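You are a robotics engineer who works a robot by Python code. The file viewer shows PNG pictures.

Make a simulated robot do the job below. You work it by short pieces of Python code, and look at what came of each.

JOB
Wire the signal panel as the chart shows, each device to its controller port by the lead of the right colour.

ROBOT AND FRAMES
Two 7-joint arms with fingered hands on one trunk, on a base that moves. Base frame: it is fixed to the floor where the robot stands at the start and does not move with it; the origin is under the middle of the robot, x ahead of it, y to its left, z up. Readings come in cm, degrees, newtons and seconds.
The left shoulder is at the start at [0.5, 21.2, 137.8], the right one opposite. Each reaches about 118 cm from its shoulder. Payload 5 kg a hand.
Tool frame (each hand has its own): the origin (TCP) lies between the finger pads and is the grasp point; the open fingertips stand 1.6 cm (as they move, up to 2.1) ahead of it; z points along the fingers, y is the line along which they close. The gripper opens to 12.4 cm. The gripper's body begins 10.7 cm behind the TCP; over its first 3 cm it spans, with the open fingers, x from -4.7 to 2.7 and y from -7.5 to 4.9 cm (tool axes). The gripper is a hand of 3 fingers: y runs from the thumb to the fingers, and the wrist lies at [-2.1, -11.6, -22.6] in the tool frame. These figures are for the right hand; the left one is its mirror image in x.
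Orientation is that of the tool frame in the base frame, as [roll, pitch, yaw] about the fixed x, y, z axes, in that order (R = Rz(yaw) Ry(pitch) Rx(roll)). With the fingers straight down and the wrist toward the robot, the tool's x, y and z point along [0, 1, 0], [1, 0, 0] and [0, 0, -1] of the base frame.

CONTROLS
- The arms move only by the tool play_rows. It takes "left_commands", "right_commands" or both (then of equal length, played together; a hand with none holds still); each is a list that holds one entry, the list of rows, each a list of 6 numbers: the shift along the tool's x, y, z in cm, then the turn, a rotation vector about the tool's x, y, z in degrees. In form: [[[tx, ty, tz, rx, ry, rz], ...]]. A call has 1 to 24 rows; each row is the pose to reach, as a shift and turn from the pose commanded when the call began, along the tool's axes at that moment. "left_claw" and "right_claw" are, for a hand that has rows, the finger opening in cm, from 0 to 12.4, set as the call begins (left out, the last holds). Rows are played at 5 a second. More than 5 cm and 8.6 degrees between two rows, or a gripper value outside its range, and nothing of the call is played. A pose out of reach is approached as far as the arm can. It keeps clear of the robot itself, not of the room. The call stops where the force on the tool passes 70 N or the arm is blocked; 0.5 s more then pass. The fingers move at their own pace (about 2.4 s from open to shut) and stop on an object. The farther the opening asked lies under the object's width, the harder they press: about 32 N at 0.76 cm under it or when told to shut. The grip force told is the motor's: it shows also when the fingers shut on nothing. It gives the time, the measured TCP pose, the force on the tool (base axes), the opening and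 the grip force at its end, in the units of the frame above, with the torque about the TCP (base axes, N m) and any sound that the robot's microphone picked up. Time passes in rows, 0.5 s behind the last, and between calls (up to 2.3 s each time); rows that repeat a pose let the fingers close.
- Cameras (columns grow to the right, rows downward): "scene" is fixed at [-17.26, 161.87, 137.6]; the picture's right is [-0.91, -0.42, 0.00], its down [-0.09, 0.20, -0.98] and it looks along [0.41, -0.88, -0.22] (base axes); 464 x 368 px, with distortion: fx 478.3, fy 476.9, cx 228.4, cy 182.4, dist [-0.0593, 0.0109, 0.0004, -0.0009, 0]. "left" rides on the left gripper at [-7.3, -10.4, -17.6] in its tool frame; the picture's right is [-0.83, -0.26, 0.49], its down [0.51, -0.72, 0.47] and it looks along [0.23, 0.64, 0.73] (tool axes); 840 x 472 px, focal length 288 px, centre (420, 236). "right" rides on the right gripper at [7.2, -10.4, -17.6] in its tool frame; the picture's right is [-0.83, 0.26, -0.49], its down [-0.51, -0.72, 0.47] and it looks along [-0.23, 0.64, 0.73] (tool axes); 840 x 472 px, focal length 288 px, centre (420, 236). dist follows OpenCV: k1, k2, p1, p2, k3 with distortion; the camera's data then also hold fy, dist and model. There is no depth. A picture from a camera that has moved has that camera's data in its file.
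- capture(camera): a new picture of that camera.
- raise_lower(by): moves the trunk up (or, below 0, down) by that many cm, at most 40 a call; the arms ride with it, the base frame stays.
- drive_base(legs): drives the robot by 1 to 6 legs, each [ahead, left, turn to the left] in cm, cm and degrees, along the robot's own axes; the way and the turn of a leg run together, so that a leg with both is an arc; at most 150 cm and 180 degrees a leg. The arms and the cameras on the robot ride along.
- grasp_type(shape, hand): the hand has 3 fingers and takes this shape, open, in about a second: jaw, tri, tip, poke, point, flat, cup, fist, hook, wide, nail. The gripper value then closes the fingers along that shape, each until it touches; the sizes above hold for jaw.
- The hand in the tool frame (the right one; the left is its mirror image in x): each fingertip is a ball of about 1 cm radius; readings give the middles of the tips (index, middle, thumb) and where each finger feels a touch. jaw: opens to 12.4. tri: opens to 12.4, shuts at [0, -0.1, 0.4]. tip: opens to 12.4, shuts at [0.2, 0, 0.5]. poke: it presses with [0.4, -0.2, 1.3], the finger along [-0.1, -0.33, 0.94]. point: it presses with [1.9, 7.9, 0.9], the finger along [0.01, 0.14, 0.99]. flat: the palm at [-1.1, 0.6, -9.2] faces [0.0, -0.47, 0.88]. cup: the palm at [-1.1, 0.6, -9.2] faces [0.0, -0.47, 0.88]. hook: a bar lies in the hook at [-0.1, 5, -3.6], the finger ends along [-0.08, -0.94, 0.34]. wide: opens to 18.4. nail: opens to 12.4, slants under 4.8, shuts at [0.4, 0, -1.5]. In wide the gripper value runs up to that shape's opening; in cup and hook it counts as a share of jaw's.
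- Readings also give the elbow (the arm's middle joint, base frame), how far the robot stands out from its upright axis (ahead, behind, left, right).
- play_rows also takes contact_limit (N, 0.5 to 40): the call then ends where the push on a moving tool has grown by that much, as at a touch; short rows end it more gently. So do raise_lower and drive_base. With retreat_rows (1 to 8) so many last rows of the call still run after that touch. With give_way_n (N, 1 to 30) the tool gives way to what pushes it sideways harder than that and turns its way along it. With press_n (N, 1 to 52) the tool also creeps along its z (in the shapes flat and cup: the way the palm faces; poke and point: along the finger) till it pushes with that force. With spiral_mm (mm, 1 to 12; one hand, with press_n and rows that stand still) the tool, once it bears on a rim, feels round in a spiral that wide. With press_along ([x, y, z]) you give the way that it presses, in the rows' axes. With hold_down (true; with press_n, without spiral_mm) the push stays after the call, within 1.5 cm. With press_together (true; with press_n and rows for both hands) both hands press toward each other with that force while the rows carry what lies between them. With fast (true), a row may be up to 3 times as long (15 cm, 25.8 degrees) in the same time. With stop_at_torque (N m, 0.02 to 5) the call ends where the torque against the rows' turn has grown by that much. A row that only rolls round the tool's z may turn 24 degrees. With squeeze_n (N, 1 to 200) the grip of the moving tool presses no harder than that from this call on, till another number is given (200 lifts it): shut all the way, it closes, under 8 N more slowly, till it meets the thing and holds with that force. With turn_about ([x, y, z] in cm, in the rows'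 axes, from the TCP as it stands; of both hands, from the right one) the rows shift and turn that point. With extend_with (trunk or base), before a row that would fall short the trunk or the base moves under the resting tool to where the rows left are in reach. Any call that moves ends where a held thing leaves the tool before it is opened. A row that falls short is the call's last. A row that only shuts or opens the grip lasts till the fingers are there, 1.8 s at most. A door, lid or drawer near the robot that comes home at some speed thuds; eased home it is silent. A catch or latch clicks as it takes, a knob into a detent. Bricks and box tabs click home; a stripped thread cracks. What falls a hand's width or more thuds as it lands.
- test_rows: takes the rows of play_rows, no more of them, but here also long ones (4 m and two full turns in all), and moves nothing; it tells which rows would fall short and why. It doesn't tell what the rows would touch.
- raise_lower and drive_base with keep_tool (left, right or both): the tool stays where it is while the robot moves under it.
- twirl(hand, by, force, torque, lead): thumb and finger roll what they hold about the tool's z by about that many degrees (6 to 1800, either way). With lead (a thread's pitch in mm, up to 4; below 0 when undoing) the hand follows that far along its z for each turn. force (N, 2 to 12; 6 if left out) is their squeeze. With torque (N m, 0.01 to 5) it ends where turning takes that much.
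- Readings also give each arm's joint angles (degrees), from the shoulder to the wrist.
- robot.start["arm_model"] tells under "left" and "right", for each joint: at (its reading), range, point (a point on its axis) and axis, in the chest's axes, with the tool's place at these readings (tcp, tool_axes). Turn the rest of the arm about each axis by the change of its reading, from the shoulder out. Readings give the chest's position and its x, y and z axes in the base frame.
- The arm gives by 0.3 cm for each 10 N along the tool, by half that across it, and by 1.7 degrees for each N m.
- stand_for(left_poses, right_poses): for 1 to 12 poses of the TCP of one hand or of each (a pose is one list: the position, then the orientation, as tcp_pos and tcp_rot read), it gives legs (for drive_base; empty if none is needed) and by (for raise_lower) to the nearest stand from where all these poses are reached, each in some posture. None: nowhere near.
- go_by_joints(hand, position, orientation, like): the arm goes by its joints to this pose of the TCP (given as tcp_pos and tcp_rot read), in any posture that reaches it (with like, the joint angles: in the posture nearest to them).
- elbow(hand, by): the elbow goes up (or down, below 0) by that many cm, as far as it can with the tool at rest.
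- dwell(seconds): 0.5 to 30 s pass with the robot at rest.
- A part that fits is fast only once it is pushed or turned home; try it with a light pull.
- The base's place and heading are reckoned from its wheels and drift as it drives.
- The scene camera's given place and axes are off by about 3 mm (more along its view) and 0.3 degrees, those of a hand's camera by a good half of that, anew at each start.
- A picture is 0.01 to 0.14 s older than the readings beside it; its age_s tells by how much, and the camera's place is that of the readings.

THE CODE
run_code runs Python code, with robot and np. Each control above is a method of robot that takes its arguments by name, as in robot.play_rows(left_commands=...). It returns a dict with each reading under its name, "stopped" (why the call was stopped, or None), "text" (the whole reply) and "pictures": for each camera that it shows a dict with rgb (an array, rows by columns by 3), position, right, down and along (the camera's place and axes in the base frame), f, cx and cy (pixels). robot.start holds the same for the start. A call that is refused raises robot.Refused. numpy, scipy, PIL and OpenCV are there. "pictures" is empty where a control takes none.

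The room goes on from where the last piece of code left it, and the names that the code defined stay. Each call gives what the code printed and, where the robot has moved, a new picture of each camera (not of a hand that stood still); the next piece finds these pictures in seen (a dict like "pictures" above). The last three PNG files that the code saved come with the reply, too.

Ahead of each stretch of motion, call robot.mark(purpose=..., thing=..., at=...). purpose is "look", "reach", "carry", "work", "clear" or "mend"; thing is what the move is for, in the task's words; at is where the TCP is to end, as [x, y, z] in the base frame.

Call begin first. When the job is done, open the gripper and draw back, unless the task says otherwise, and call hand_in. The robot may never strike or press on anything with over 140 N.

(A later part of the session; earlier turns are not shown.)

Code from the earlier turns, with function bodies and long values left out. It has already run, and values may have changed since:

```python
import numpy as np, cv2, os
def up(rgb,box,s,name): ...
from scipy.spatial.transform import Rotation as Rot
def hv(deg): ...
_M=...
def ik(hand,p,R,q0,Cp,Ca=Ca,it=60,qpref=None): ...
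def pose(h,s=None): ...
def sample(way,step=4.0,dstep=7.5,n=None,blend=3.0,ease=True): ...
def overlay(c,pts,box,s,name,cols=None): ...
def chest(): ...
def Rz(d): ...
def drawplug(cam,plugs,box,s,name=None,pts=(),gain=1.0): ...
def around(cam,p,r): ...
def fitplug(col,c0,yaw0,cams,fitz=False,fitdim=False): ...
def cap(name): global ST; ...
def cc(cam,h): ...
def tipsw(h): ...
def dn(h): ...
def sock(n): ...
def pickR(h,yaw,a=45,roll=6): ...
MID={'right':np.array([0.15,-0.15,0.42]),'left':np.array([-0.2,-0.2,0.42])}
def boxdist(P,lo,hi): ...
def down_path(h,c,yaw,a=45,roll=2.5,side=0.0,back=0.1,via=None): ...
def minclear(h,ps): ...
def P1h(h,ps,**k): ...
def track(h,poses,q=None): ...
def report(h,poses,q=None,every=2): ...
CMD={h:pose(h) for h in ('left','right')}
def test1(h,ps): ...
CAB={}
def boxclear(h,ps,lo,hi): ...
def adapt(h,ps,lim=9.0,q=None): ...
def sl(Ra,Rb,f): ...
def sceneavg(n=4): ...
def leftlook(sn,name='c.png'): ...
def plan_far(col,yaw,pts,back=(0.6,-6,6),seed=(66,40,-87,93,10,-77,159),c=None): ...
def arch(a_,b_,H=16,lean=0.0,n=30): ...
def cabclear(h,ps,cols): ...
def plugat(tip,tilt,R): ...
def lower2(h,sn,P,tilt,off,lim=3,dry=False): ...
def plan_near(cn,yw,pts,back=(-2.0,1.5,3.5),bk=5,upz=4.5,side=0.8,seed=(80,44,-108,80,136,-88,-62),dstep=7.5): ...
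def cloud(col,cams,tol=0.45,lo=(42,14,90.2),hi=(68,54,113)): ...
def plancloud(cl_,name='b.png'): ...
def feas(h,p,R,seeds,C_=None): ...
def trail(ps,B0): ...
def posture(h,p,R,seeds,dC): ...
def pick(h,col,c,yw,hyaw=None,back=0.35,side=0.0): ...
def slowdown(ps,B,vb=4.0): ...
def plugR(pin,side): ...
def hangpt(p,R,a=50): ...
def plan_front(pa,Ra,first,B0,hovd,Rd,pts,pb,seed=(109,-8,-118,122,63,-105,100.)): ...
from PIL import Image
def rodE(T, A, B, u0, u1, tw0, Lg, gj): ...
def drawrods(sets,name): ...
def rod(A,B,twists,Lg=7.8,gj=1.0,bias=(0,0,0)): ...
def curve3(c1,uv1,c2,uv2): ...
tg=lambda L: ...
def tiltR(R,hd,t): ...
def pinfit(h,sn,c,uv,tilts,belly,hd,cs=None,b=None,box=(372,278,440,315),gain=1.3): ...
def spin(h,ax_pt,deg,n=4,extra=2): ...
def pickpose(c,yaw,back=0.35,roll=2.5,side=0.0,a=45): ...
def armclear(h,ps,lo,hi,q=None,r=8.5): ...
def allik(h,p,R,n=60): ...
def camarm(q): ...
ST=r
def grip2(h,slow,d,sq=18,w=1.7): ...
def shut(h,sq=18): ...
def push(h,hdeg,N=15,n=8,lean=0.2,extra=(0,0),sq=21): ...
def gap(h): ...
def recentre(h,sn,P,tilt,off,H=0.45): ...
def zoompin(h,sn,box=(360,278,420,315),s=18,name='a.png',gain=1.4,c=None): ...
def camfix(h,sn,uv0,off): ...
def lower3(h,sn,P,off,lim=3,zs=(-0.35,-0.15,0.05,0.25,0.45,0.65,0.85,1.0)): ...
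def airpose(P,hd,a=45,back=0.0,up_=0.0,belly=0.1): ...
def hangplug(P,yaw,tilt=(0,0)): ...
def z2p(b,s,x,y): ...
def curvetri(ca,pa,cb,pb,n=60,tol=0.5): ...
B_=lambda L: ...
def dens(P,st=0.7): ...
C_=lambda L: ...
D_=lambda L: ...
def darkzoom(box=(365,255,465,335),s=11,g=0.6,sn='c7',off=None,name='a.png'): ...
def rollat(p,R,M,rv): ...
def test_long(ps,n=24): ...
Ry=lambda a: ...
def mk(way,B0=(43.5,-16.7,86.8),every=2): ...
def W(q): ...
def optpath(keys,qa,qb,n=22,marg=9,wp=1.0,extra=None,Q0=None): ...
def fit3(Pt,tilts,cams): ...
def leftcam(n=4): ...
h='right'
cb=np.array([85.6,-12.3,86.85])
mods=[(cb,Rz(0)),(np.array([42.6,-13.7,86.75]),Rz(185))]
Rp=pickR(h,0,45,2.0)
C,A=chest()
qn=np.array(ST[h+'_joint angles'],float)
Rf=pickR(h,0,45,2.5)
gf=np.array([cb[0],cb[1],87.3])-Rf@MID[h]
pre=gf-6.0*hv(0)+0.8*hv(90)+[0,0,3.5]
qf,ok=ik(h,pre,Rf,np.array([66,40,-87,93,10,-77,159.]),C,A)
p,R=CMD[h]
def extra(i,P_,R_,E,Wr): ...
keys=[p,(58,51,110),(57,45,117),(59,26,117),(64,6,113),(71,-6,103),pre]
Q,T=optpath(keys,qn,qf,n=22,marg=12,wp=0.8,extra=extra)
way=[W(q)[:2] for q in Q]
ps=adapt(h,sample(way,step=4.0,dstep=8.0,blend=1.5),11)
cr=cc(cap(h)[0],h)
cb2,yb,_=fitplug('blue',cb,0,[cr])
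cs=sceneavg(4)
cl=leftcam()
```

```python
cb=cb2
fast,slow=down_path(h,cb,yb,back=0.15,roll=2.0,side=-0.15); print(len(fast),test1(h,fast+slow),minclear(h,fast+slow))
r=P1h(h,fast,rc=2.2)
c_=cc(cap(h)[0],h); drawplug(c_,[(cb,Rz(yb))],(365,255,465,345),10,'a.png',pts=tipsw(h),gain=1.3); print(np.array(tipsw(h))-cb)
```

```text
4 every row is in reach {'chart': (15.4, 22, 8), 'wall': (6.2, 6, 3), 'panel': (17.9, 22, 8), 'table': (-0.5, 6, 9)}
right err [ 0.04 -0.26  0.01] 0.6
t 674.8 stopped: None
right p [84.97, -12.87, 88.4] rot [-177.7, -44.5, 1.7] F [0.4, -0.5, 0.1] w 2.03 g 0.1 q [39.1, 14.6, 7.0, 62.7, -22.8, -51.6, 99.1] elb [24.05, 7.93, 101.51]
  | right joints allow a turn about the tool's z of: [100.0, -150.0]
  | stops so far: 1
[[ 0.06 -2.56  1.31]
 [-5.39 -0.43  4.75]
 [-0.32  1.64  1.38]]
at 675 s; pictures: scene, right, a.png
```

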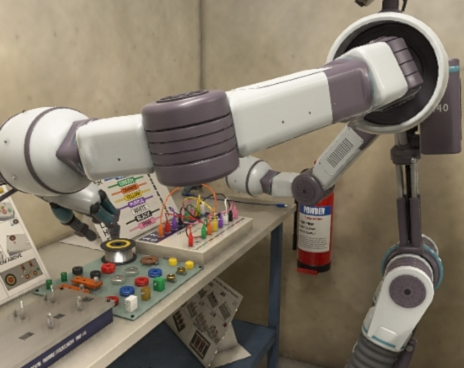

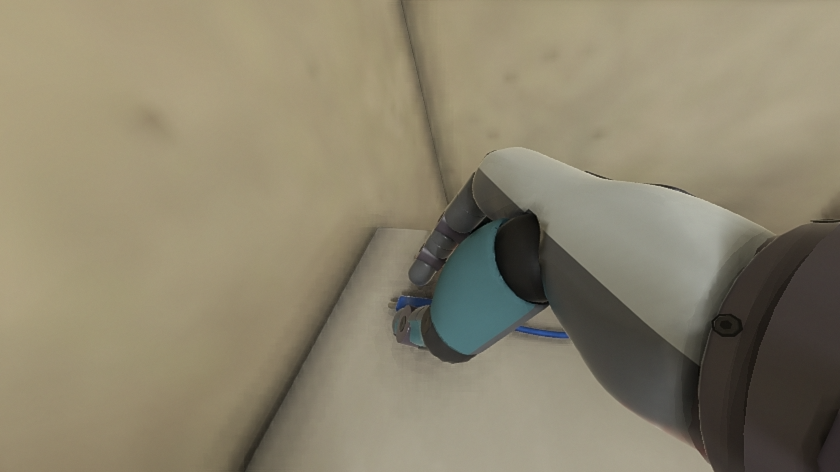

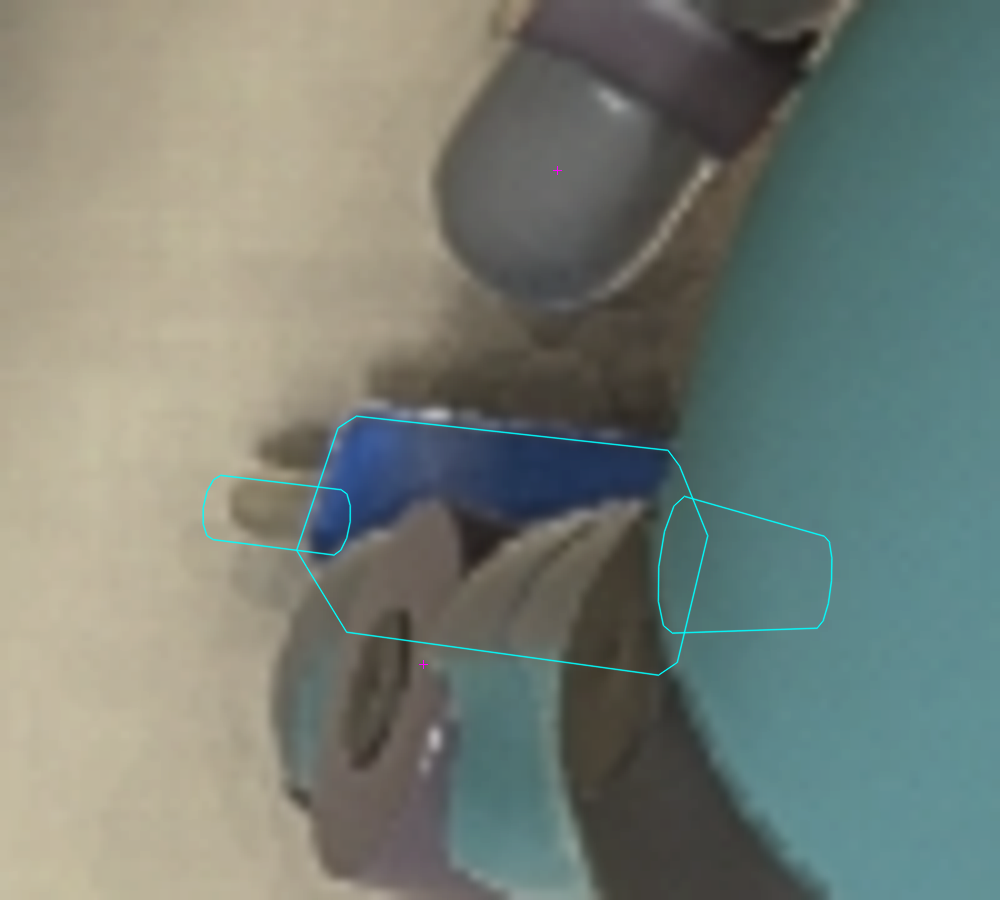

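```python
t_=grip2(h,slow,np.array([-0.05,0.24,0]))
print(t_[[0,2]]-cb)
c_=cc(cap(h)[0],h); drawplug(c_,[(cb,Rz(yb))],(365,255,465,345),10,'a.png',pts=tipsw(h),gain=1.3)
```

```text
touch [[ 85.73 -14.49  87.64]
 [ 85.31 -10.63  87.71]] None
narrow [[ 85.76 -14.2   87.55]
 [ 85.32 -10.7   87.63]] None 1.92 [-0.1, -0.7, 0.5]
[[ 0.3  -1.93  0.7 ]
 [-0.15  1.58  0.78]]
at 678 s; pictures: scene, right, a.png
```

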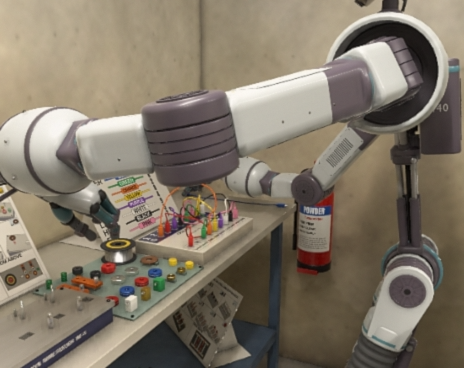

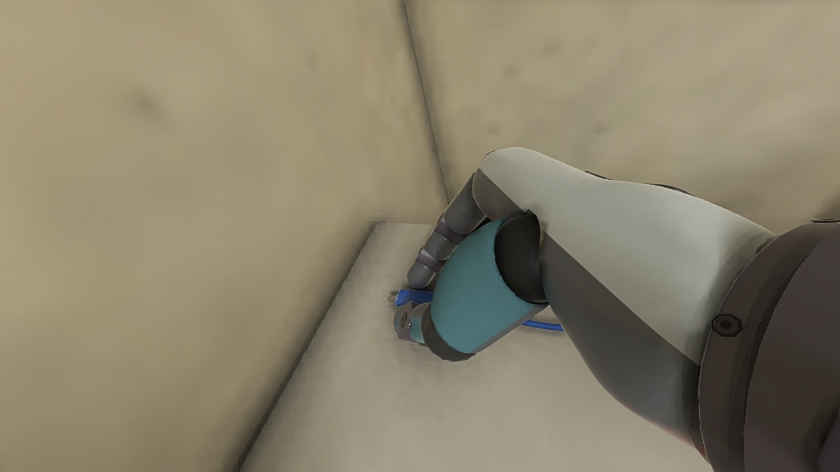

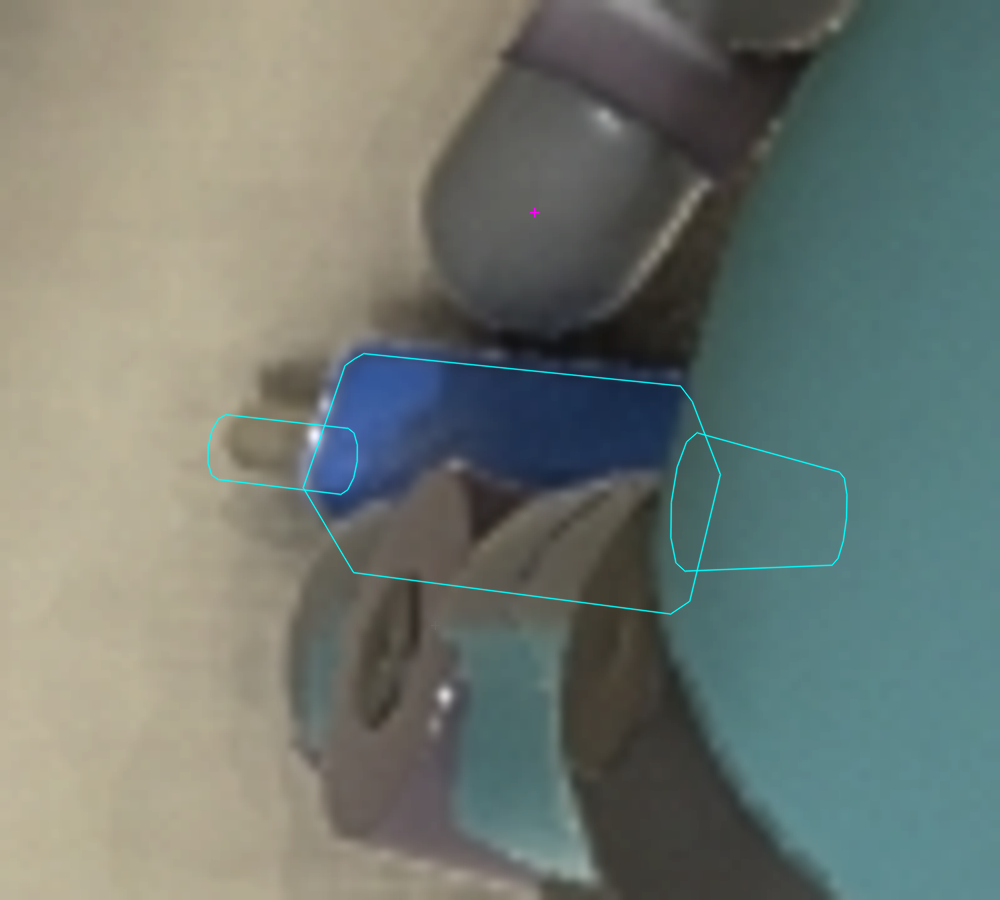

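```python
p,R=CMD[h]; p=p+[-0.15,0.0,0]
r=P1h(h,[(p-[0,0,0.1],R)]+[(p-[0,0,0.2],R)]*3,press_n=3.5,press_along=dn(h)); CMD[h]=(pose(h)[0],R)
t_=np.array(tipsw(h)); print(t_[[0,2]]-cb,r.get(h+'_touch'))
c_=cc(cap(h)[0],h); drawplug(c_,[(cb,Rz(yb))],(365,255,465,345),10,'a.png',pts=tipsw(h),gain=1.3)
```

```text
right err [-0.21  0.09 -0.09] 0.55
t 678.6 stopped: None
right p [84.85, -12.46, 87.49] rot [-177.7, -44.6, 1.5] F [-0.7, 0.1, 4.8] w 1.78 g 0.0 q [38.9, 14.2, 7.3, 61.9, -23.3, -50.6, 99.6] elb [23.8, 8.36, 101.18]
  | left_mean force: [-0.22, -0.12, -0.17]
  | right_mean force: [-1.67, 0.34, 4.61]
  | right_touch: [-, -, [-0.61, -2.1, 1.54]]
  | right joints allow a turn about the tool's z of: [100.0, -140.0]
  | stops so far: 1
[[-0.07 -1.85  0.41]
 [-0.37  1.64  0.48]] [None, None, [-0.61, -2.1, 1.54]]
at 679 s; pictures: scene, right, a.png
```

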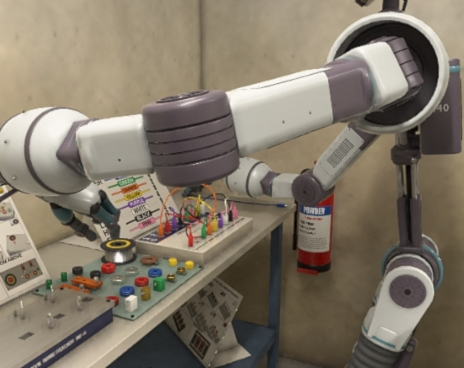

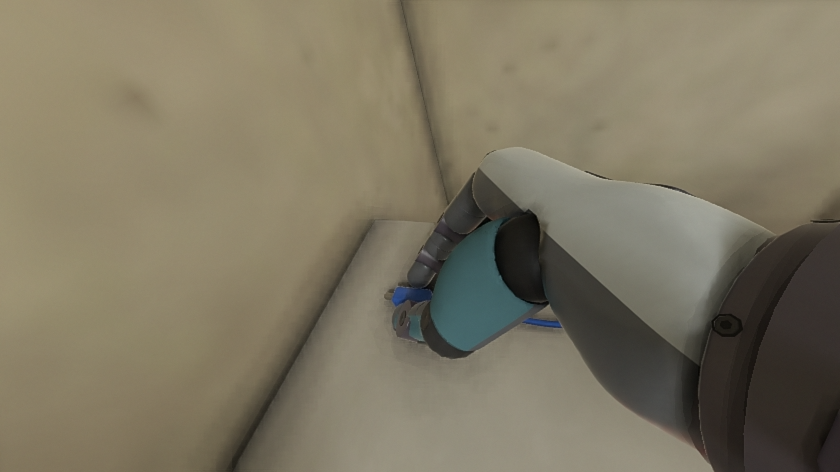

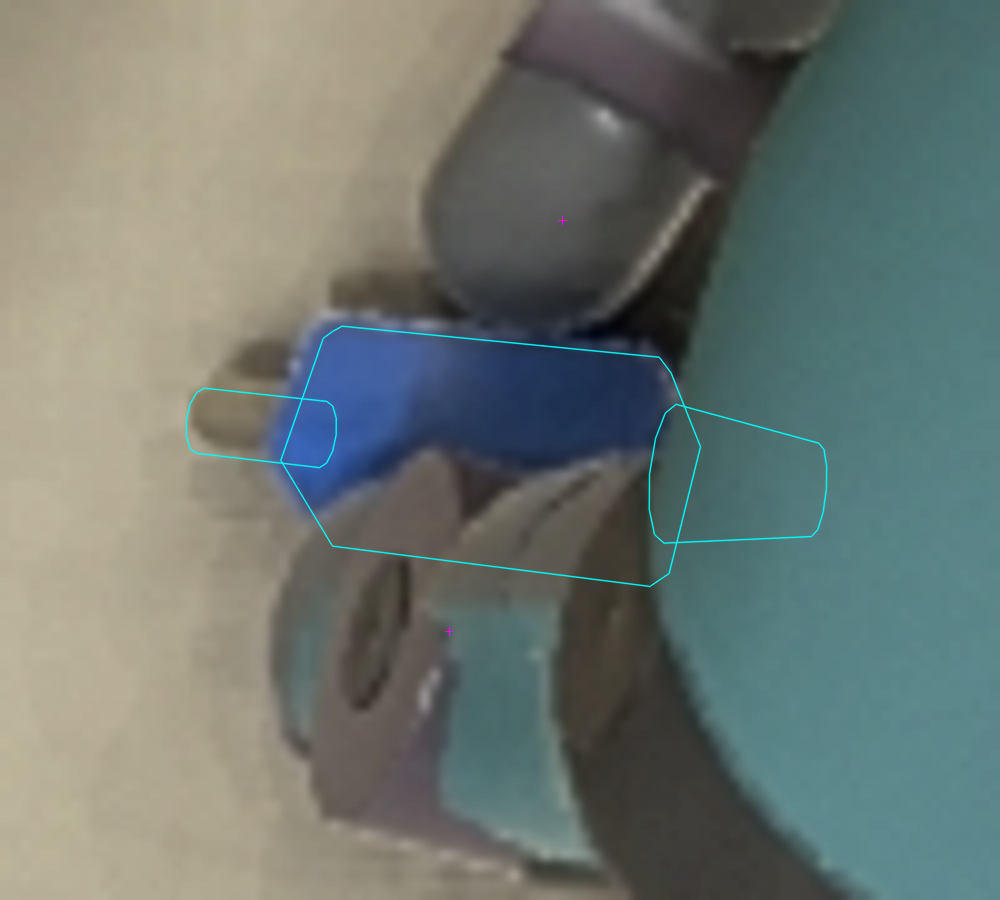

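```python
p,R=CMD[h]; CMD[h]=(p+[0.15,-0.05,0],R)
r=shut(h,18); print(gap(h))
c_=cc(cap(h)[0],h); drawplug(c_,[(cb,Rz(yb))],(365,255,465,345),10,'a.png',pts=tipsw(h),gain=1.3)
```

```text
right err [-0.13  0.06 -0.01] 0.54
t 680.2 stopped: None
right p [84.87, -12.45, 87.48] rot [-177.8, -44.7, 1.6] F [1.4, -0.1, 3.4] w 0.95 g 18.4 q [38.8, 14.2, 7.3, 62.0, -23.5, -50.6, 99.6] elb [23.7, 8.3, 100.85]
  | left_mean force: [0.14, 0.05, -0.05]
  | right_mean force: [0.22, 0.76, 3.35]
  | right_touch: [[0.19, 0.64, 0.47], -, [0.1, -0.73, 0.47]]
  | right joints allow a turn about the tool's z of: [100.0, -140.0]
  | stops so far: 1
[[0.32, 1.39, 0.54], [-1.31, -0.39, -6.86], [0.23, -1.38, 0.38]] [[ 85.55 -13.8   87.28]
 [ 85.22 -11.05  87.41]]
0.7760763678256399
at 680 s; pictures: scene, right, a.png
```

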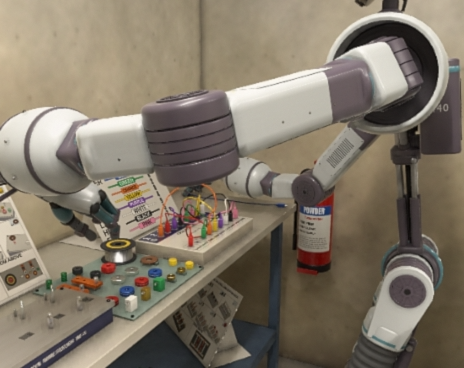

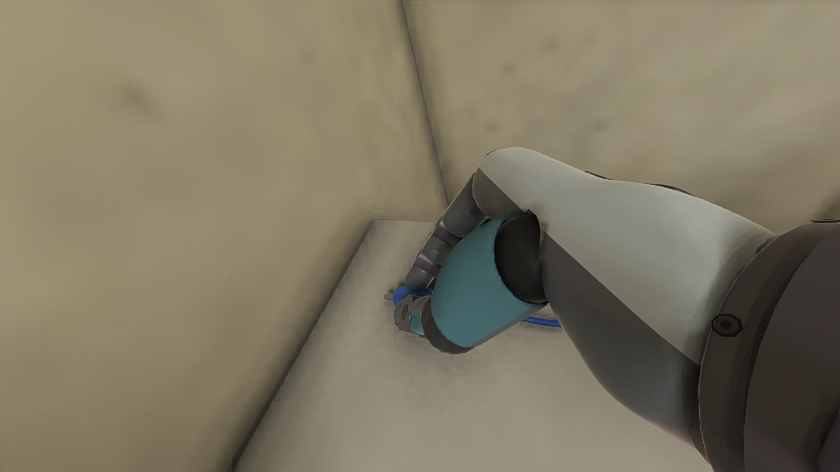

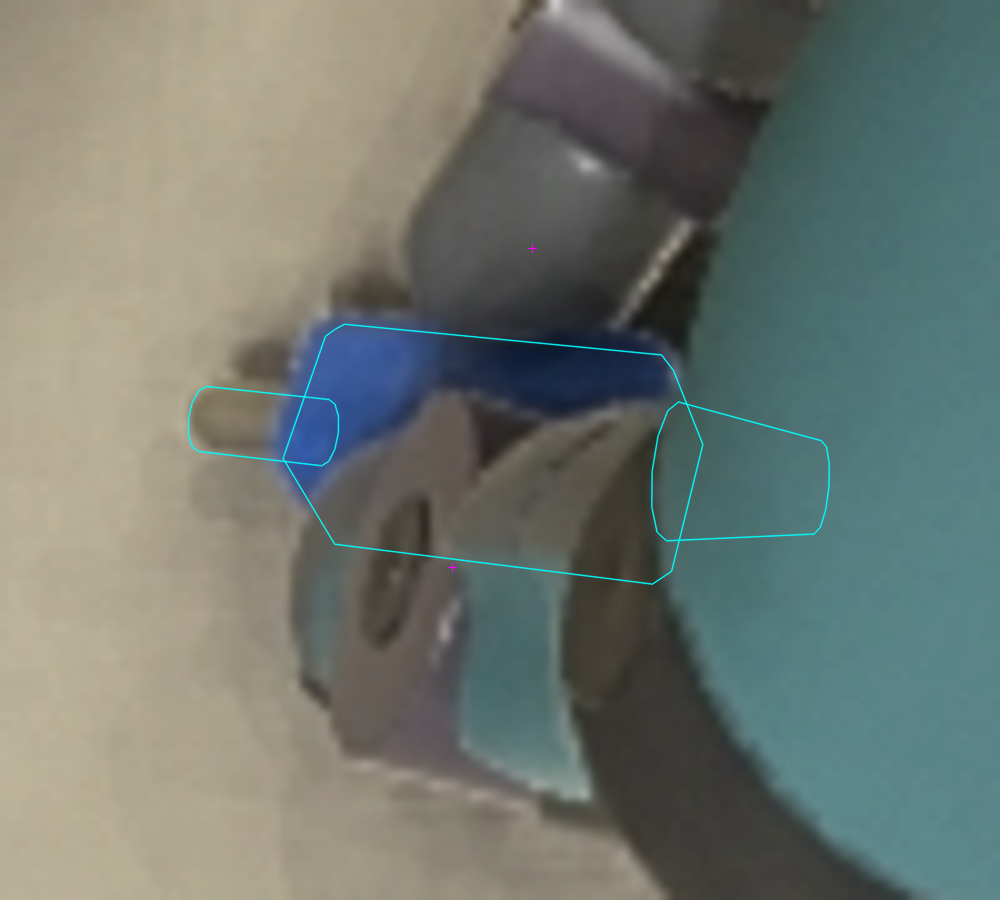

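```python
p,R=CMD[h]; yb0=p[1]
Ru=Ry(-4)@R; top=np.array([41.5,-13.3,130.0]); B0=(42.6,-13.7,86.8)
ps1=sample([CMD[h],(p+[-0.1,0,2.0],R),(np.array([72,-12.8,107.]),Ru),(np.array([53,-13.3,128.0]),Ru),(top,Ru)],step=3.6,dstep=7,blend=4)
ps1=[(p+[0,0,0.6],R)]+ps1; ps1=slowdown(ps1,trail(ps1,B0),2.2)
tr=track(h,ps1); B=trail(ps1,B0)
for i,t in enumerate(tr):
    if i%2==0 or i==len(tr)-1: print(i,t['ok'],np.round(ps1[i][0]),np.round(t['q']),round(t['dq']),'E',np.round(t['E']),'W',np.round(t['W']),'B',np.round(B[i]))
print(len(ps1),test_long(ps1)); print(_M[h]['rg'])
print(armclear(h,ps1,(46.5,19,90),(62,51,107)))
```

```text
0 True [ 85. -12.  88.] [ 39.  14.   8.  63. -23. -51.  99.] 1 E [ 24.   8. 101.] W [ 67.  -2. 103.] B [ 43. -14.  87.]
2 True [ 83. -13.  92.] [ 36.  15.   8.  72. -20. -56.  96.] 7 E [ 22.   8. 100.] W [ 65.  -2. 107.] B [ 43. -14.  87.]
4 True [ 79. -13.  98.] [ 32.  16.  10.  85. -16. -64.  92.] 6 E [19.  7. 98.] W [ 60.  -3. 112.] B [ 43. -14.  87.]
6 True [ 75. -13. 103.] [ 29.  17.  12.  95. -14. -70.  90.] 5 E [17.  6. 97.] W [ 56.  -3. 117.] B [ 43. -14.  87.]
8 True [ 70. -13. 109.] [ 27.  18.  14. 105. -11. -77.  87.] 5 E [16.  5. 97.] W [ 51.  -3. 122.] B [ 43. -14.  87.]
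10 True [ 66. -13. 114.] [ 27.  20.  16. 113.  -8. -85.  84.] 4 E [15.  4. 97.] W [ 46.  -3. 128.] B [ 43. -14.  87.]
12 True [ 61. -13. 119.] [ 27.  22.  19. 121.  -5. -93.  82.] 4 E [15.  2. 98.] W [ 42.  -3. 133.] B [ 43. -14.  87.]
14 True [ 56. -13. 124.] [  29.   24.   22.  127.   -2. -102.   79.] 4 E [16. -0. 99.] W [ 37.  -3. 138.] B [ 43. -14.  87.]
16 True [ 52. -13. 128.] [  29.   26.   25.  132.    1. -108.   77.] 3 E [ 16.  -2. 100.] W [ 33.  -3. 141.] B [ 45. -14.  89.]
18 True [ 48. -13. 129.] [  28.   27.   29.  137.    3. -113.   75.] 2 E [ 15.  -2. 100.] W [ 29.  -3. 142.] B [ 40. -14.  91.]
20 False [ 43. -13. 130.] [  24.   31.   34.  142.   10. -115.   78.] 5 E [ 11.  -5. 101.] W [ 24.  -3. 143.] B [ 36. -14.  91.]
21 False [ 42. -13. 130.] [  18.   37.   35.  143.   17. -115.   87.] 9 E [  7. -10. 103.] W [ 22.  -3. 144.] B [ 34. -14.  92.]
22 every row is in reach
right fingertips at the last pose, as now bent (base frame): [[42.7, -14.6, 130.0], [36.1, -13.3, 133.7], [42.4, -11.8, 130.1]]
[[ -66.  170.]
 [ -23.  147.]
 [-147.  147.]
 [   2.  144.]
 [-164.  164.]
 [-115.  115.]
 [-172.  172.]]
[7.6, 7.6, 8.1, 8.8, 9.4, 10.0, 10.8, 11.9, 13.1, 14.6, 16.1, 17.8, 19.5, 21.0, 22.5, 23.9, 25.2, 26.4, 27.5, 28.7, 31.5, 35.4]
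at 680 s; pictures: scene
```

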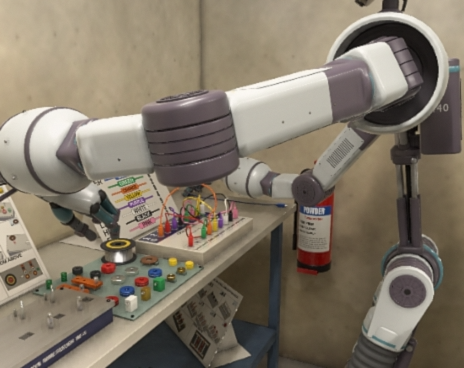

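```python
Rx=lambda a:Rot.from_rotvec(np.radians([a,0,0])).as_matrix()
rg=_M[h]['rg']
res=[]
for yy in (-13.3,-16):
  for pit in (-4,-12,-20):
    for yaw in (0,-15):
      for rol in (0,-15,15):
        Rt=Rz(yaw)@Ry(pit)@Rx(rol)@R; top=np.array([42.5,yy,130.])
        pp=sample([CMD[h],(p+[-0.1,0,2.0],R),(np.array([72,-12.8,107.]),sl(R,Rt,0.3)),(np.array([53,(yy-13.3)/2,128.0]),sl(R,Rt,0.85)),(top,Rt)],step=8,dstep=10,blend=4)
        tr=track(h,pp); q=tr[-1]['q']; m=min(np.min(np.minimum(t['q']-rg[:,0],rg[:,1]-t['q'])) for t in tr)
        print(yy,pit,yaw,rol,all(t['ok'] for t in tr),round(m),np.round(q),np.round(tr[-1]['E']),np.round(hangpt(top,Rt,45)[0],1))
```

```text
-13.3 -4 0 0 False 0 [  24.   32.   34.  142.   11. -115.   79.] [ 11.  -6. 101.] [ 35.2 -13.7 129.9]
-13.3 -4 0 -15 False 0 [  20.   28.   30.  144.   -3. -107.   69.] [ 9. -3. 99.] [ 35.2 -13.7 129.9]
-13.3 -4 0 15 False 0 [  15.   45.   38.  138.   37. -115.  105.] [  4. -15. 107.] [ 35.2 -13.7 129.8]
-13.3 -4 -15 0 False 0 [  39.   10.   30.  142.  -28. -115.   58.] [ 24.  10. 100.] [ 35.4 -11.8 129.9]
-13.3 -4 -15 -15 True 0 [  26.   25.   20.  144.  -26. -113.   71.] [14. -1. 99.] [ 35.4 -11.8 129.9]
-13.3 -4 -15 15 False 0 [  57.   -4.   45.  140.  -37. -115.   41.] [ 35.  21. 110.] [ 35.4 -11.8 129.8]
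-13.3 -12 0 0 False 0 [  23.   24.   38.  144.    9. -108.   77.] [11. -1. 98.] [ 35.3 -13.7 129.6]
-13.3 -12 0 -15 False 0 [ 15.  25.  33. 144.  -2. -97.  75.] [ 6. -1. 97.] [ 35.2 -13.7 129.7]
-13.3 -12 0 15 False 0 [  24.   28.   42.  140.   24. -115.   88.] [ 11.  -4. 100.] [ 35.3 -13.7 129.6]
-13.3 -12 -15 0 False 0 [  27.   21.   28.  144.  -14. -112.   80.] [14.  2. 98.] [ 35.4 -11.8 129.6]
-13.3 -12 -15 -15 False 0 [  21.   22.   21.  144.  -27. -104.   77.] [11.  1. 97.] [ 35.4 -11.8 129.7]
-13.3 -12 -15 15 False 0 [  40.    9.   39.  143.  -13. -115.   68.] [ 25.  11. 101.] [ 35.4 -11.8 129.6]
-13.3 -20 0 0 False 0 [ 17.  22.  41. 144.  11. -97.  82.] [ 7.  1. 96.] [ 35.3 -13.7 129.4]
-13.3 -20 0 -15 False 0 [ 10.  22.  34. 144.  -3. -87.  81.] [ 2.  1. 95.] [ 35.3 -13.7 129.4]
-13.3 -20 0 15 True 2 [  23.   21.   46.  142.   24. -107.   85.] [11.  1. 97.] [ 35.3 -13.7 129.4]
-13.3 -20 -15 0 False 0 [  21.   18.   30.  144.  -13. -101.   85.] [11.  4. 95.] [ 35.5 -11.9 129.4]
-13.3 -20 -15 -15 False 0 [ 16.  19.  23. 144. -28. -94.  83.] [ 7.  4. 95.] [ 35.4 -11.8 129.4]
-13.3 -20 -15 15 False 0 [  26.   17.   38.  144.    1. -109.   88.] [14.  5. 97.] [ 35.5 -11.9 129.4]
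-16 -4 0 0 False 0 [  27.   28.   38.  140.    9. -115.   72.] [ 13.  -4. 101.] [ 35.2 -16.4 129.9]
-16 -4 0 -15 True 1 [  19.   29.   34.  143.    0. -104.   68.] [ 8. -4. 99.] [ 35.2 -16.4 129.9]
-16 -4 0 15 False 0 [  17.   43.   41.  135.   35. -115.   99.] [  5. -13. 105.] [ 35.2 -16.4 129.8]
-16 -4 -15 0 False 0 [  37.   15.   32.  140.  -22. -115.   61.] [ 22.   6. 100.] [ 35.4 -14.5 129.9]
-16 -4 -15 -15 True 2 [  25.   26.   23.  142.  -22. -110.   71.] [13. -2. 99.] [ 35.4 -14.5 129.9]
-16 -4 -15 15 False 0 [  57.   -1.   47.  138.  -34. -115.   42.] [ 35.  19. 110.] [ 35.4 -14.5 129.8]
-16 -12 0 0 True 2 [  22.   25.   41.  142.   12. -106.   76.] [10. -2. 98.] [ 35.3 -16.4 129.6]
-16 -12 0 -15 False 0 [ 15.  26.  36. 144.   1. -95.  74.] [ 5. -2. 97.] [ 35.2 -16.4 129.7]
-16 -12 0 15 False 0 [  27.   26.   45.  138.   23. -115.   82.] [ 13.  -3. 100.] [ 35.3 -16.4 129.6]
-16 -12 -15 0 True 1 [  26.   22.   32.  143.  -11. -110.   79.] [14.  1. 98.] [ 35.4 -14.5 129.6]
-16 -12 -15 -15 True 0 [  20.   23.   25.  144.  -23. -101.   77.] [10.  0. 97.] [ 35.4 -14.5 129.7]
-16 -12 -15 15 False 0 [  32.   21.   38.  141.    0. -115.   83.] [17.  2. 99.] [ 35.4 -14.5 129.6]
-16 -20 0 0 True 1 [ 17.  23.  43. 143.  14. -95.  81.] [ 6. -0. 96.] [ 35.3 -16.4 129.4]
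-16 -20 0 -15 False 0 [ 10.  24.  37. 144.   0. -84.  80.] [ 2. -0. 95.] [ 35.3 -16.4 129.4]
-16 -20 0 15 True 5 [  23.   23.   49.  139.   26. -105.   83.] [11. -0. 97.] [ 35.3 -16.4 129.4]
-16 -20 -15 0 False 0 [  21.   19.   34.  144.  -10. -100.   84.] [10.  3. 96.] [ 35.5 -14.6 129.4]
-16 -20 -15 -15 False 0 [ 16.  20.  26. 144. -24. -92.  83.] [ 7.  3. 95.] [ 35.4 -14.5 129.4]
-16 -20 -15 15 True 1 [  26.   18.   41.  143.    4. -107.   87.] [14.  4. 97.] [ 35.5 -14.6 129.4]
at 680 s; pictures: none, as the robot has not moved
```

```python
for xx,yy in ((43,-17.5),(43,-19)):
  for pit,yaw,rol in ((-10,0,0),(-10,5,0),(-14,0,5),(-14,5,5),(-8,8,-5),(-18,0,10),(-10,12,0)):
        Rt=Rz(yaw)@Ry(pit)@Rx(rol)@R; top=np.array([xx,yy,130.])
        pp=sample([CMD[h],(p+[-0.1,0,2.0],R),(np.array([72,-13.5,107.]),sl(R,Rt,0.3)),(np.array([54,yy+1.5,128.0]),sl(R,Rt,0.85)),(top,Rt)],step=8,dstep=10,blend=4)
        tr=track(h,pp); q=tr[-1]['q']; m=min(np.min(np.minimum(t['q']-rg[:,0],rg[:,1]-t['q'])) for t in tr)
        print(xx,yy,pit,yaw,rol,all(t['ok'] for t in tr),round(m),np.round(q),np.round(tr[-1]['E']),np.round(hangpt(top,Rt,45)[0],1))
```

```text
43 -17.5 -10 0 0 True 5 [  23.   27.   41.  139.   12. -107.   74.] [11. -3. 99.] [ 35.7 -17.9 129.7]
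43 -17.5 -10 5 0 True 6 [  22.   28.   44.  138.   19. -105.   73.] [10. -4. 99.] [ 35.8 -18.6 129.7]
43 -17.5 -14 0 5 True 5 [  23.   25.   44.  139.   17. -105.   78.] [11. -2. 98.] [ 35.8 -17.9 129.6]
43 -17.5 -14 5 5 True 6 [  22.   27.   47.  138.   24. -104.   76.] [10. -3. 99.] [ 35.8 -18.6 129.6]
43 -17.5 -8 8 -5 True 5 [  20.   30.   43.  139.   20. -103.   70.] [ 8. -5. 99.] [ 35.9 -18.9 129.8]
43 -17.5 -18 0 10 True 6 [  23.   24.   47.  138.   22. -104.   81.] [10. -1. 98.] [ 35.8 -17.9 129.4]
43 -17.5 -10 12 0 True 8 [  20.   30.   47.  136.   29. -103.   71.] [  8.  -5. 100.] [ 36.  -19.4 129.7]
43 -19 -10 0 0 True 6 [  23.   28.   43.  138.   13. -106.   74.] [10. -4. 99.] [ 35.7 -19.4 129.7]
43 -19 -10 5 0 True 7 [  21.   29.   45.  137.   20. -104.   72.] [ 9. -5. 99.] [ 35.8 -20.1 129.7]
43 -19 -14 0 5 True 7 [  23.   26.   45.  137.   18. -104.   77.] [10. -3. 99.] [ 35.8 -19.4 129.6]
43 -19 -14 5 5 True 8 [  21.   28.   48.  136.   25. -103.   75.] [ 9. -4. 99.] [ 35.8 -20.1 129.6]
43 -19 -8 8 -5 True 7 [  19.   30.   45.  137.   21. -102.   69.] [  7.  -6. 100.] [ 35.9 -20.4 129.8]
43 -19 -18 0 10 True 7 [  22.   25.   48.  137.   23. -103.   80.] [10. -2. 98.] [ 35.8 -19.4 129.4]
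43 -19 -10 12 0 True 10 [  20.   31.   48.  134.   30. -102.   70.] [  8.  -6. 100.] [ 36.  -20.9 129.7]
at 680 s; pictures: none, as the robot has not moved
```

```python
print(CAB.keys())
cs=sceneavg(8); cl=leftcam(6)
def gridim(cam,box,s,pts=(),gain=1.3,st=5):
    im=overlay(cam,list(pts),box,s,None); im=np.clip(im*gain,0,255).astype(np.uint8)
    for u in range(box[0],box[2]):
        if u%st==0: cv2.line(im,(int((u-box[0]+0.5)*s),0),(int((u-box[0]+0.5)*s),10),(0,255,255),1); cv2.putText(im,str(u),(int((u-box[0])*s)-8,24),0,0.45,(0,255,255),1)
    for v in range(box[1],box[3]):
        if v%st==0: cv2.line(im,(0,int((v-box[1]+0.5)*s)),(10,int((v-box[1]+0.5)*s)),(0,255,255),1); cv2.putText(im,str(v),(12,int((v-box[1])*s)+12),0,0.45,(0,255,255),1)
    return im
S=[sock('d2')+[0,0,z] for z in range(7)]+[sock('d1')+[0,0,z] for z in range(7)]
Image.fromarray(gridim(cs,(175,205,220,252),22,S,1.2)).save('a.png')
Image.fromarray(gridim(cl,(355,378,415,438),17,S,1.3)).save('b.png')
```

```text
dict_keys(['purple', 'green', 'yellow', 'black'])
at 680 s; pictures: a.png, b.png
```

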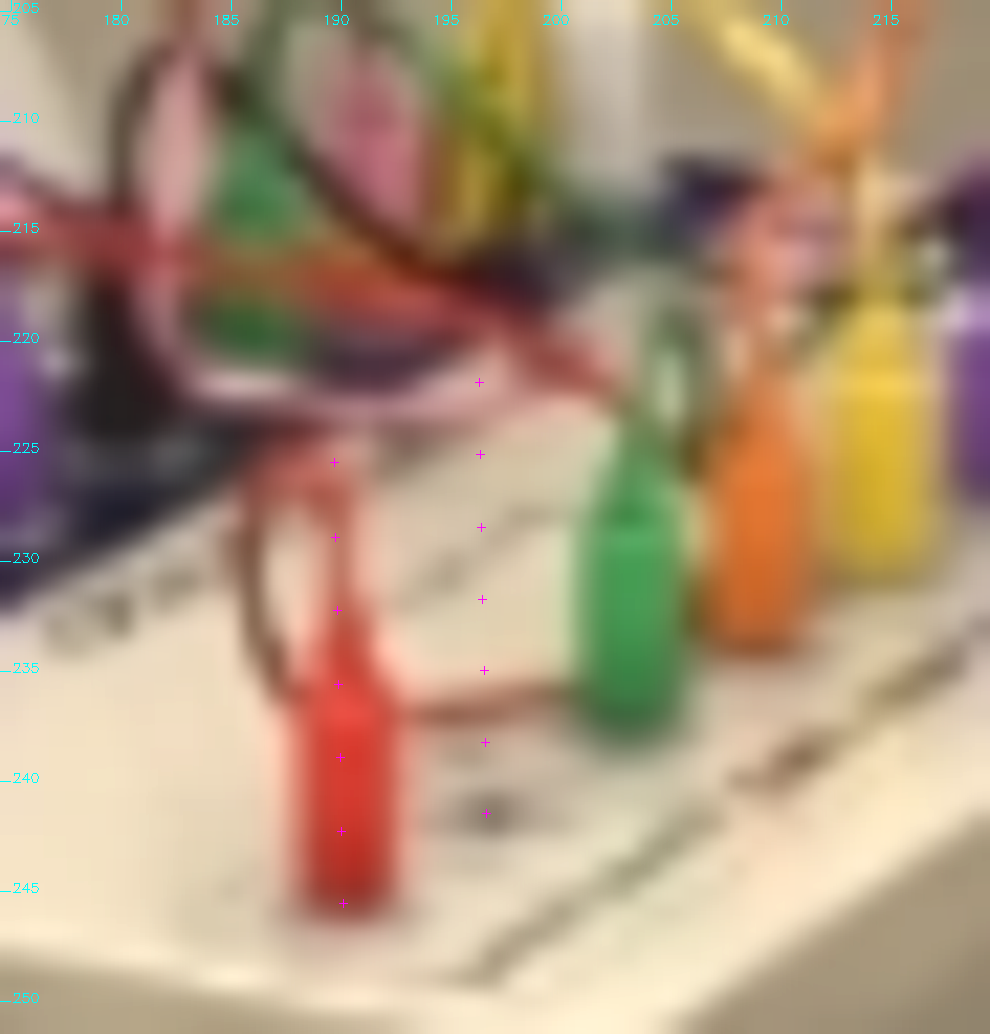

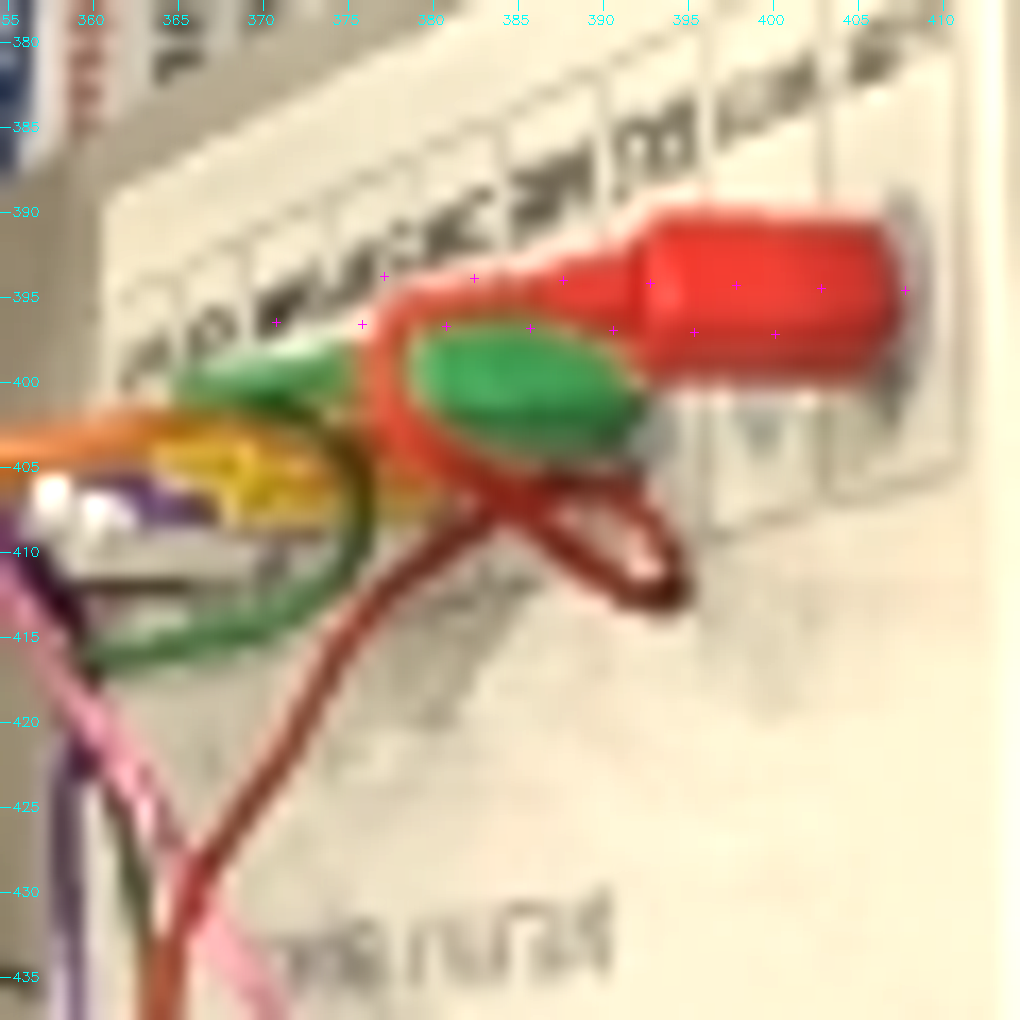

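```python
pa_=[(190,230),(189.7,226),(188,225),(186.3,227),(185.8,230),(186.2,233),(187.5,235.7),(193,237),(197,236.7),(201,235.8)]
pb_=[(385,395),(379,396),(377,399),(377,402),(380,405),(385,408),(390,412),(393.5,413),(395,411),(392,407),(388,406),(384,408),(378,412)]
pb_=[(u,v-0.8) for u,v in pb_]
o=curvetri(cs,pa_,cl,pb_,tol=0.45)
# orange arch
up(cs['rgb'],(150,170,230,235),12,'a.png')
Image.fromarray(np.hstack([gridim(cs,(150,175,230,235),9,(),1.2,10),gridim(cl,(295,392,375,472),9,(),1.3,10)[:540]])).save('a.png')
Image.fromarray(gridim(cl,(295,392,375,472),11,(),1.3,5)).save('b.png')
```

```text
[190 230] [([47.8, 50.2, 94.6], np.float64(0.0)), ([49.4, 47.3, 93.5], np.float64(0.01)), ([49.5, 47.2, 93.5], np.float64(0.01))]
[189.7 226. ] [([48.1, 49.7, 95.6], np.float64(0.01)), ([48.5, 49.0, 95.5], np.float64(0.08)), ([48.8, 48.5, 95.2], np.float64(0.01)), ([50.1, 46.3, 94.3], np.float64(0.0))]
[188 225] [([48.4, 50.1, 95.9], np.float64(0.04)), ([48.7, 49.6, 95.8], np.float64(0.04)), ([50.2, 47.1, 94.8], np.float64(0.13))]
[186.3 227. ] [([48.1, 51.6, 95.9], np.float64(0.0)), ([48.7, 50.6, 95.8], np.float64(0.26)), ([49.3, 49.6, 95.1], np.float64(0.0)), ([50.0, 48.3, 94.6], np.float64(0.0))]
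[185.8 230. ] [([48.0, 52.1, 95.2], np.float64(0.0)), ([49.7, 49.2, 94.1], np.float64(0.0)), ([49.6, 49.3, 94.1], np.float64(0.01))]
[186.2 233. ] [([47.9, 51.9, 94.6], np.float64(0.39)), ([50.1, 48.2, 92.8], np.float64(0.01)), ([49.4, 49.4, 93.3], np.float64(0.0))]
[187.5 235.7] [([50.3, 47.3, 91.6], np.float64(0.01)), ([49.7, 48.3, 92.0], np.float64(0.0))]
[193 237] [([49.9, 44.7, 90.5], np.float64(0.0)), ([49.7, 45.2, 90.7], np.float64(0.01))]
[197.  236.7] [([49.9, 42.4, 89.8], np.float64(0.0)), ([49.2, 43.6, 90.3], np.float64(0.0))]
[201.  235.8] [([49.6, 40.4, 89.5], np.float64(0.01)), ([48.8, 41.9, 90.1], np.float64(0.0))]
at 680 s; pictures: a.png, b.png
```

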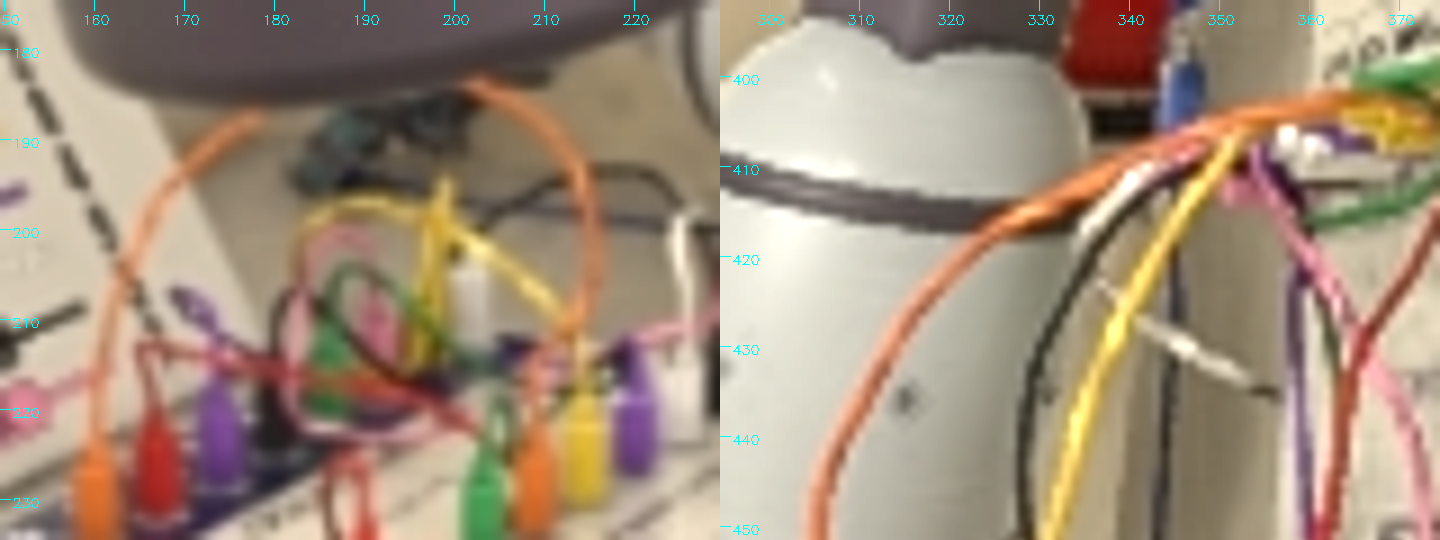

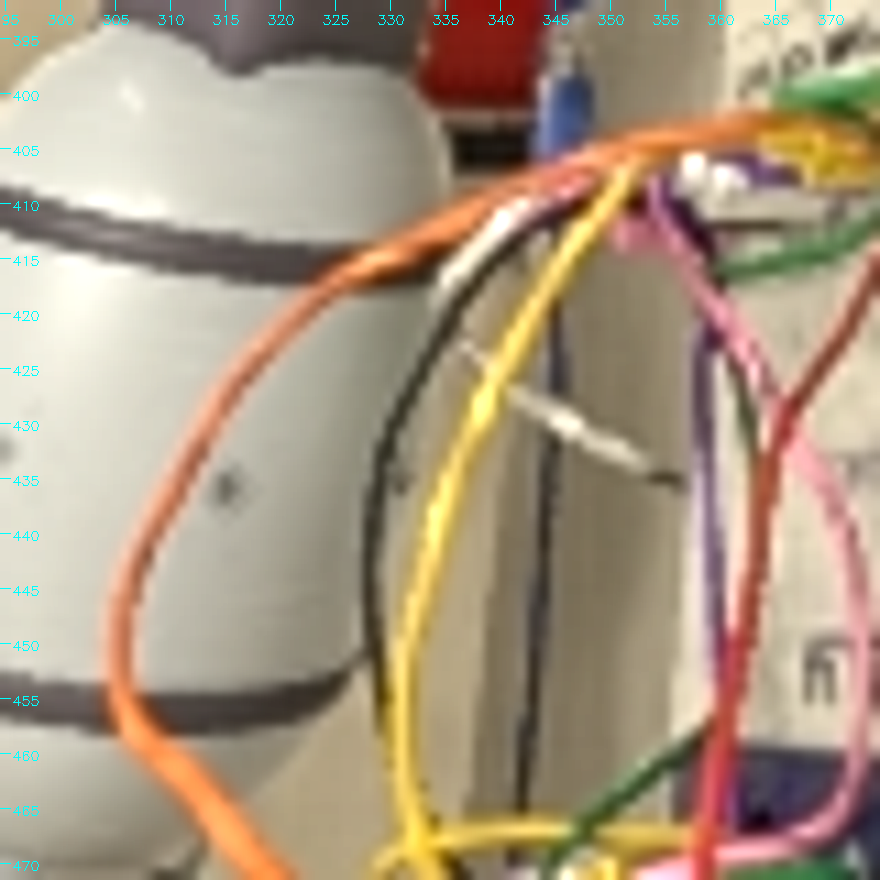

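```python
pa_=[(210,214),(213,210),(215,204),(215.3,198),(213.5,192),(209,187),(203,184),(178,187.5),(170,193),(165,201),(162,209)]
pb_=[(372,402),(362,402.3),(352,405),(340,410.5),(325,417),(316,427),(310,437),(305.5,447),(305.5,456),(312,463),(320,471)]
pb_=[(u,v-0.8) for u,v in pb_]
o=curvetri(cs,pa_,cl,pb_,tol=0.6)
```

```text
[210 214] [([47.8, 37.8, 96.0], np.float64(0.0))]
[213 210] [([47.9, 35.6, 96.7], np.float64(0.02))]
[215 204] [([48.4, 33.2, 97.9], np.float64(0.02))]
[215.3 198. ] [([49.0, 31.7, 99.5], np.float64(0.02))]
[213.5 192. ] [([49.8, 31.5, 101.3], np.float64(0.01))]
[209 187] [([51.4, 31.5, 102.8], np.float64(0.02)), ([59.3, 16.4, 98.8], np.float64(0.01))]
[203 184] [([52.9, 32.5, 103.8], np.float64(0.01)), ([57.9, 23.4, 101.4], np.float64(0.01))]
[178.  187.5] [([53.2, 47.1, 105.8], np.float64(0.01)), ([55.3, 43.9, 105.4], np.float64(0.54)), ([57.4, 40.3, 103.9], np.float64(0.0))]
[170 193] [([52.0, 53.4, 105.7], np.float64(0.01)), ([58.3, 43.5, 102.9], np.float64(0.13))]
[165 201] [([51.1, 57.4, 104.5], np.float64(0.01))]
[162 209] [([50.5, 59.9, 103.0], np.float64(0.0))]
at 680 s; pictures: none, as the robot has not moved
```

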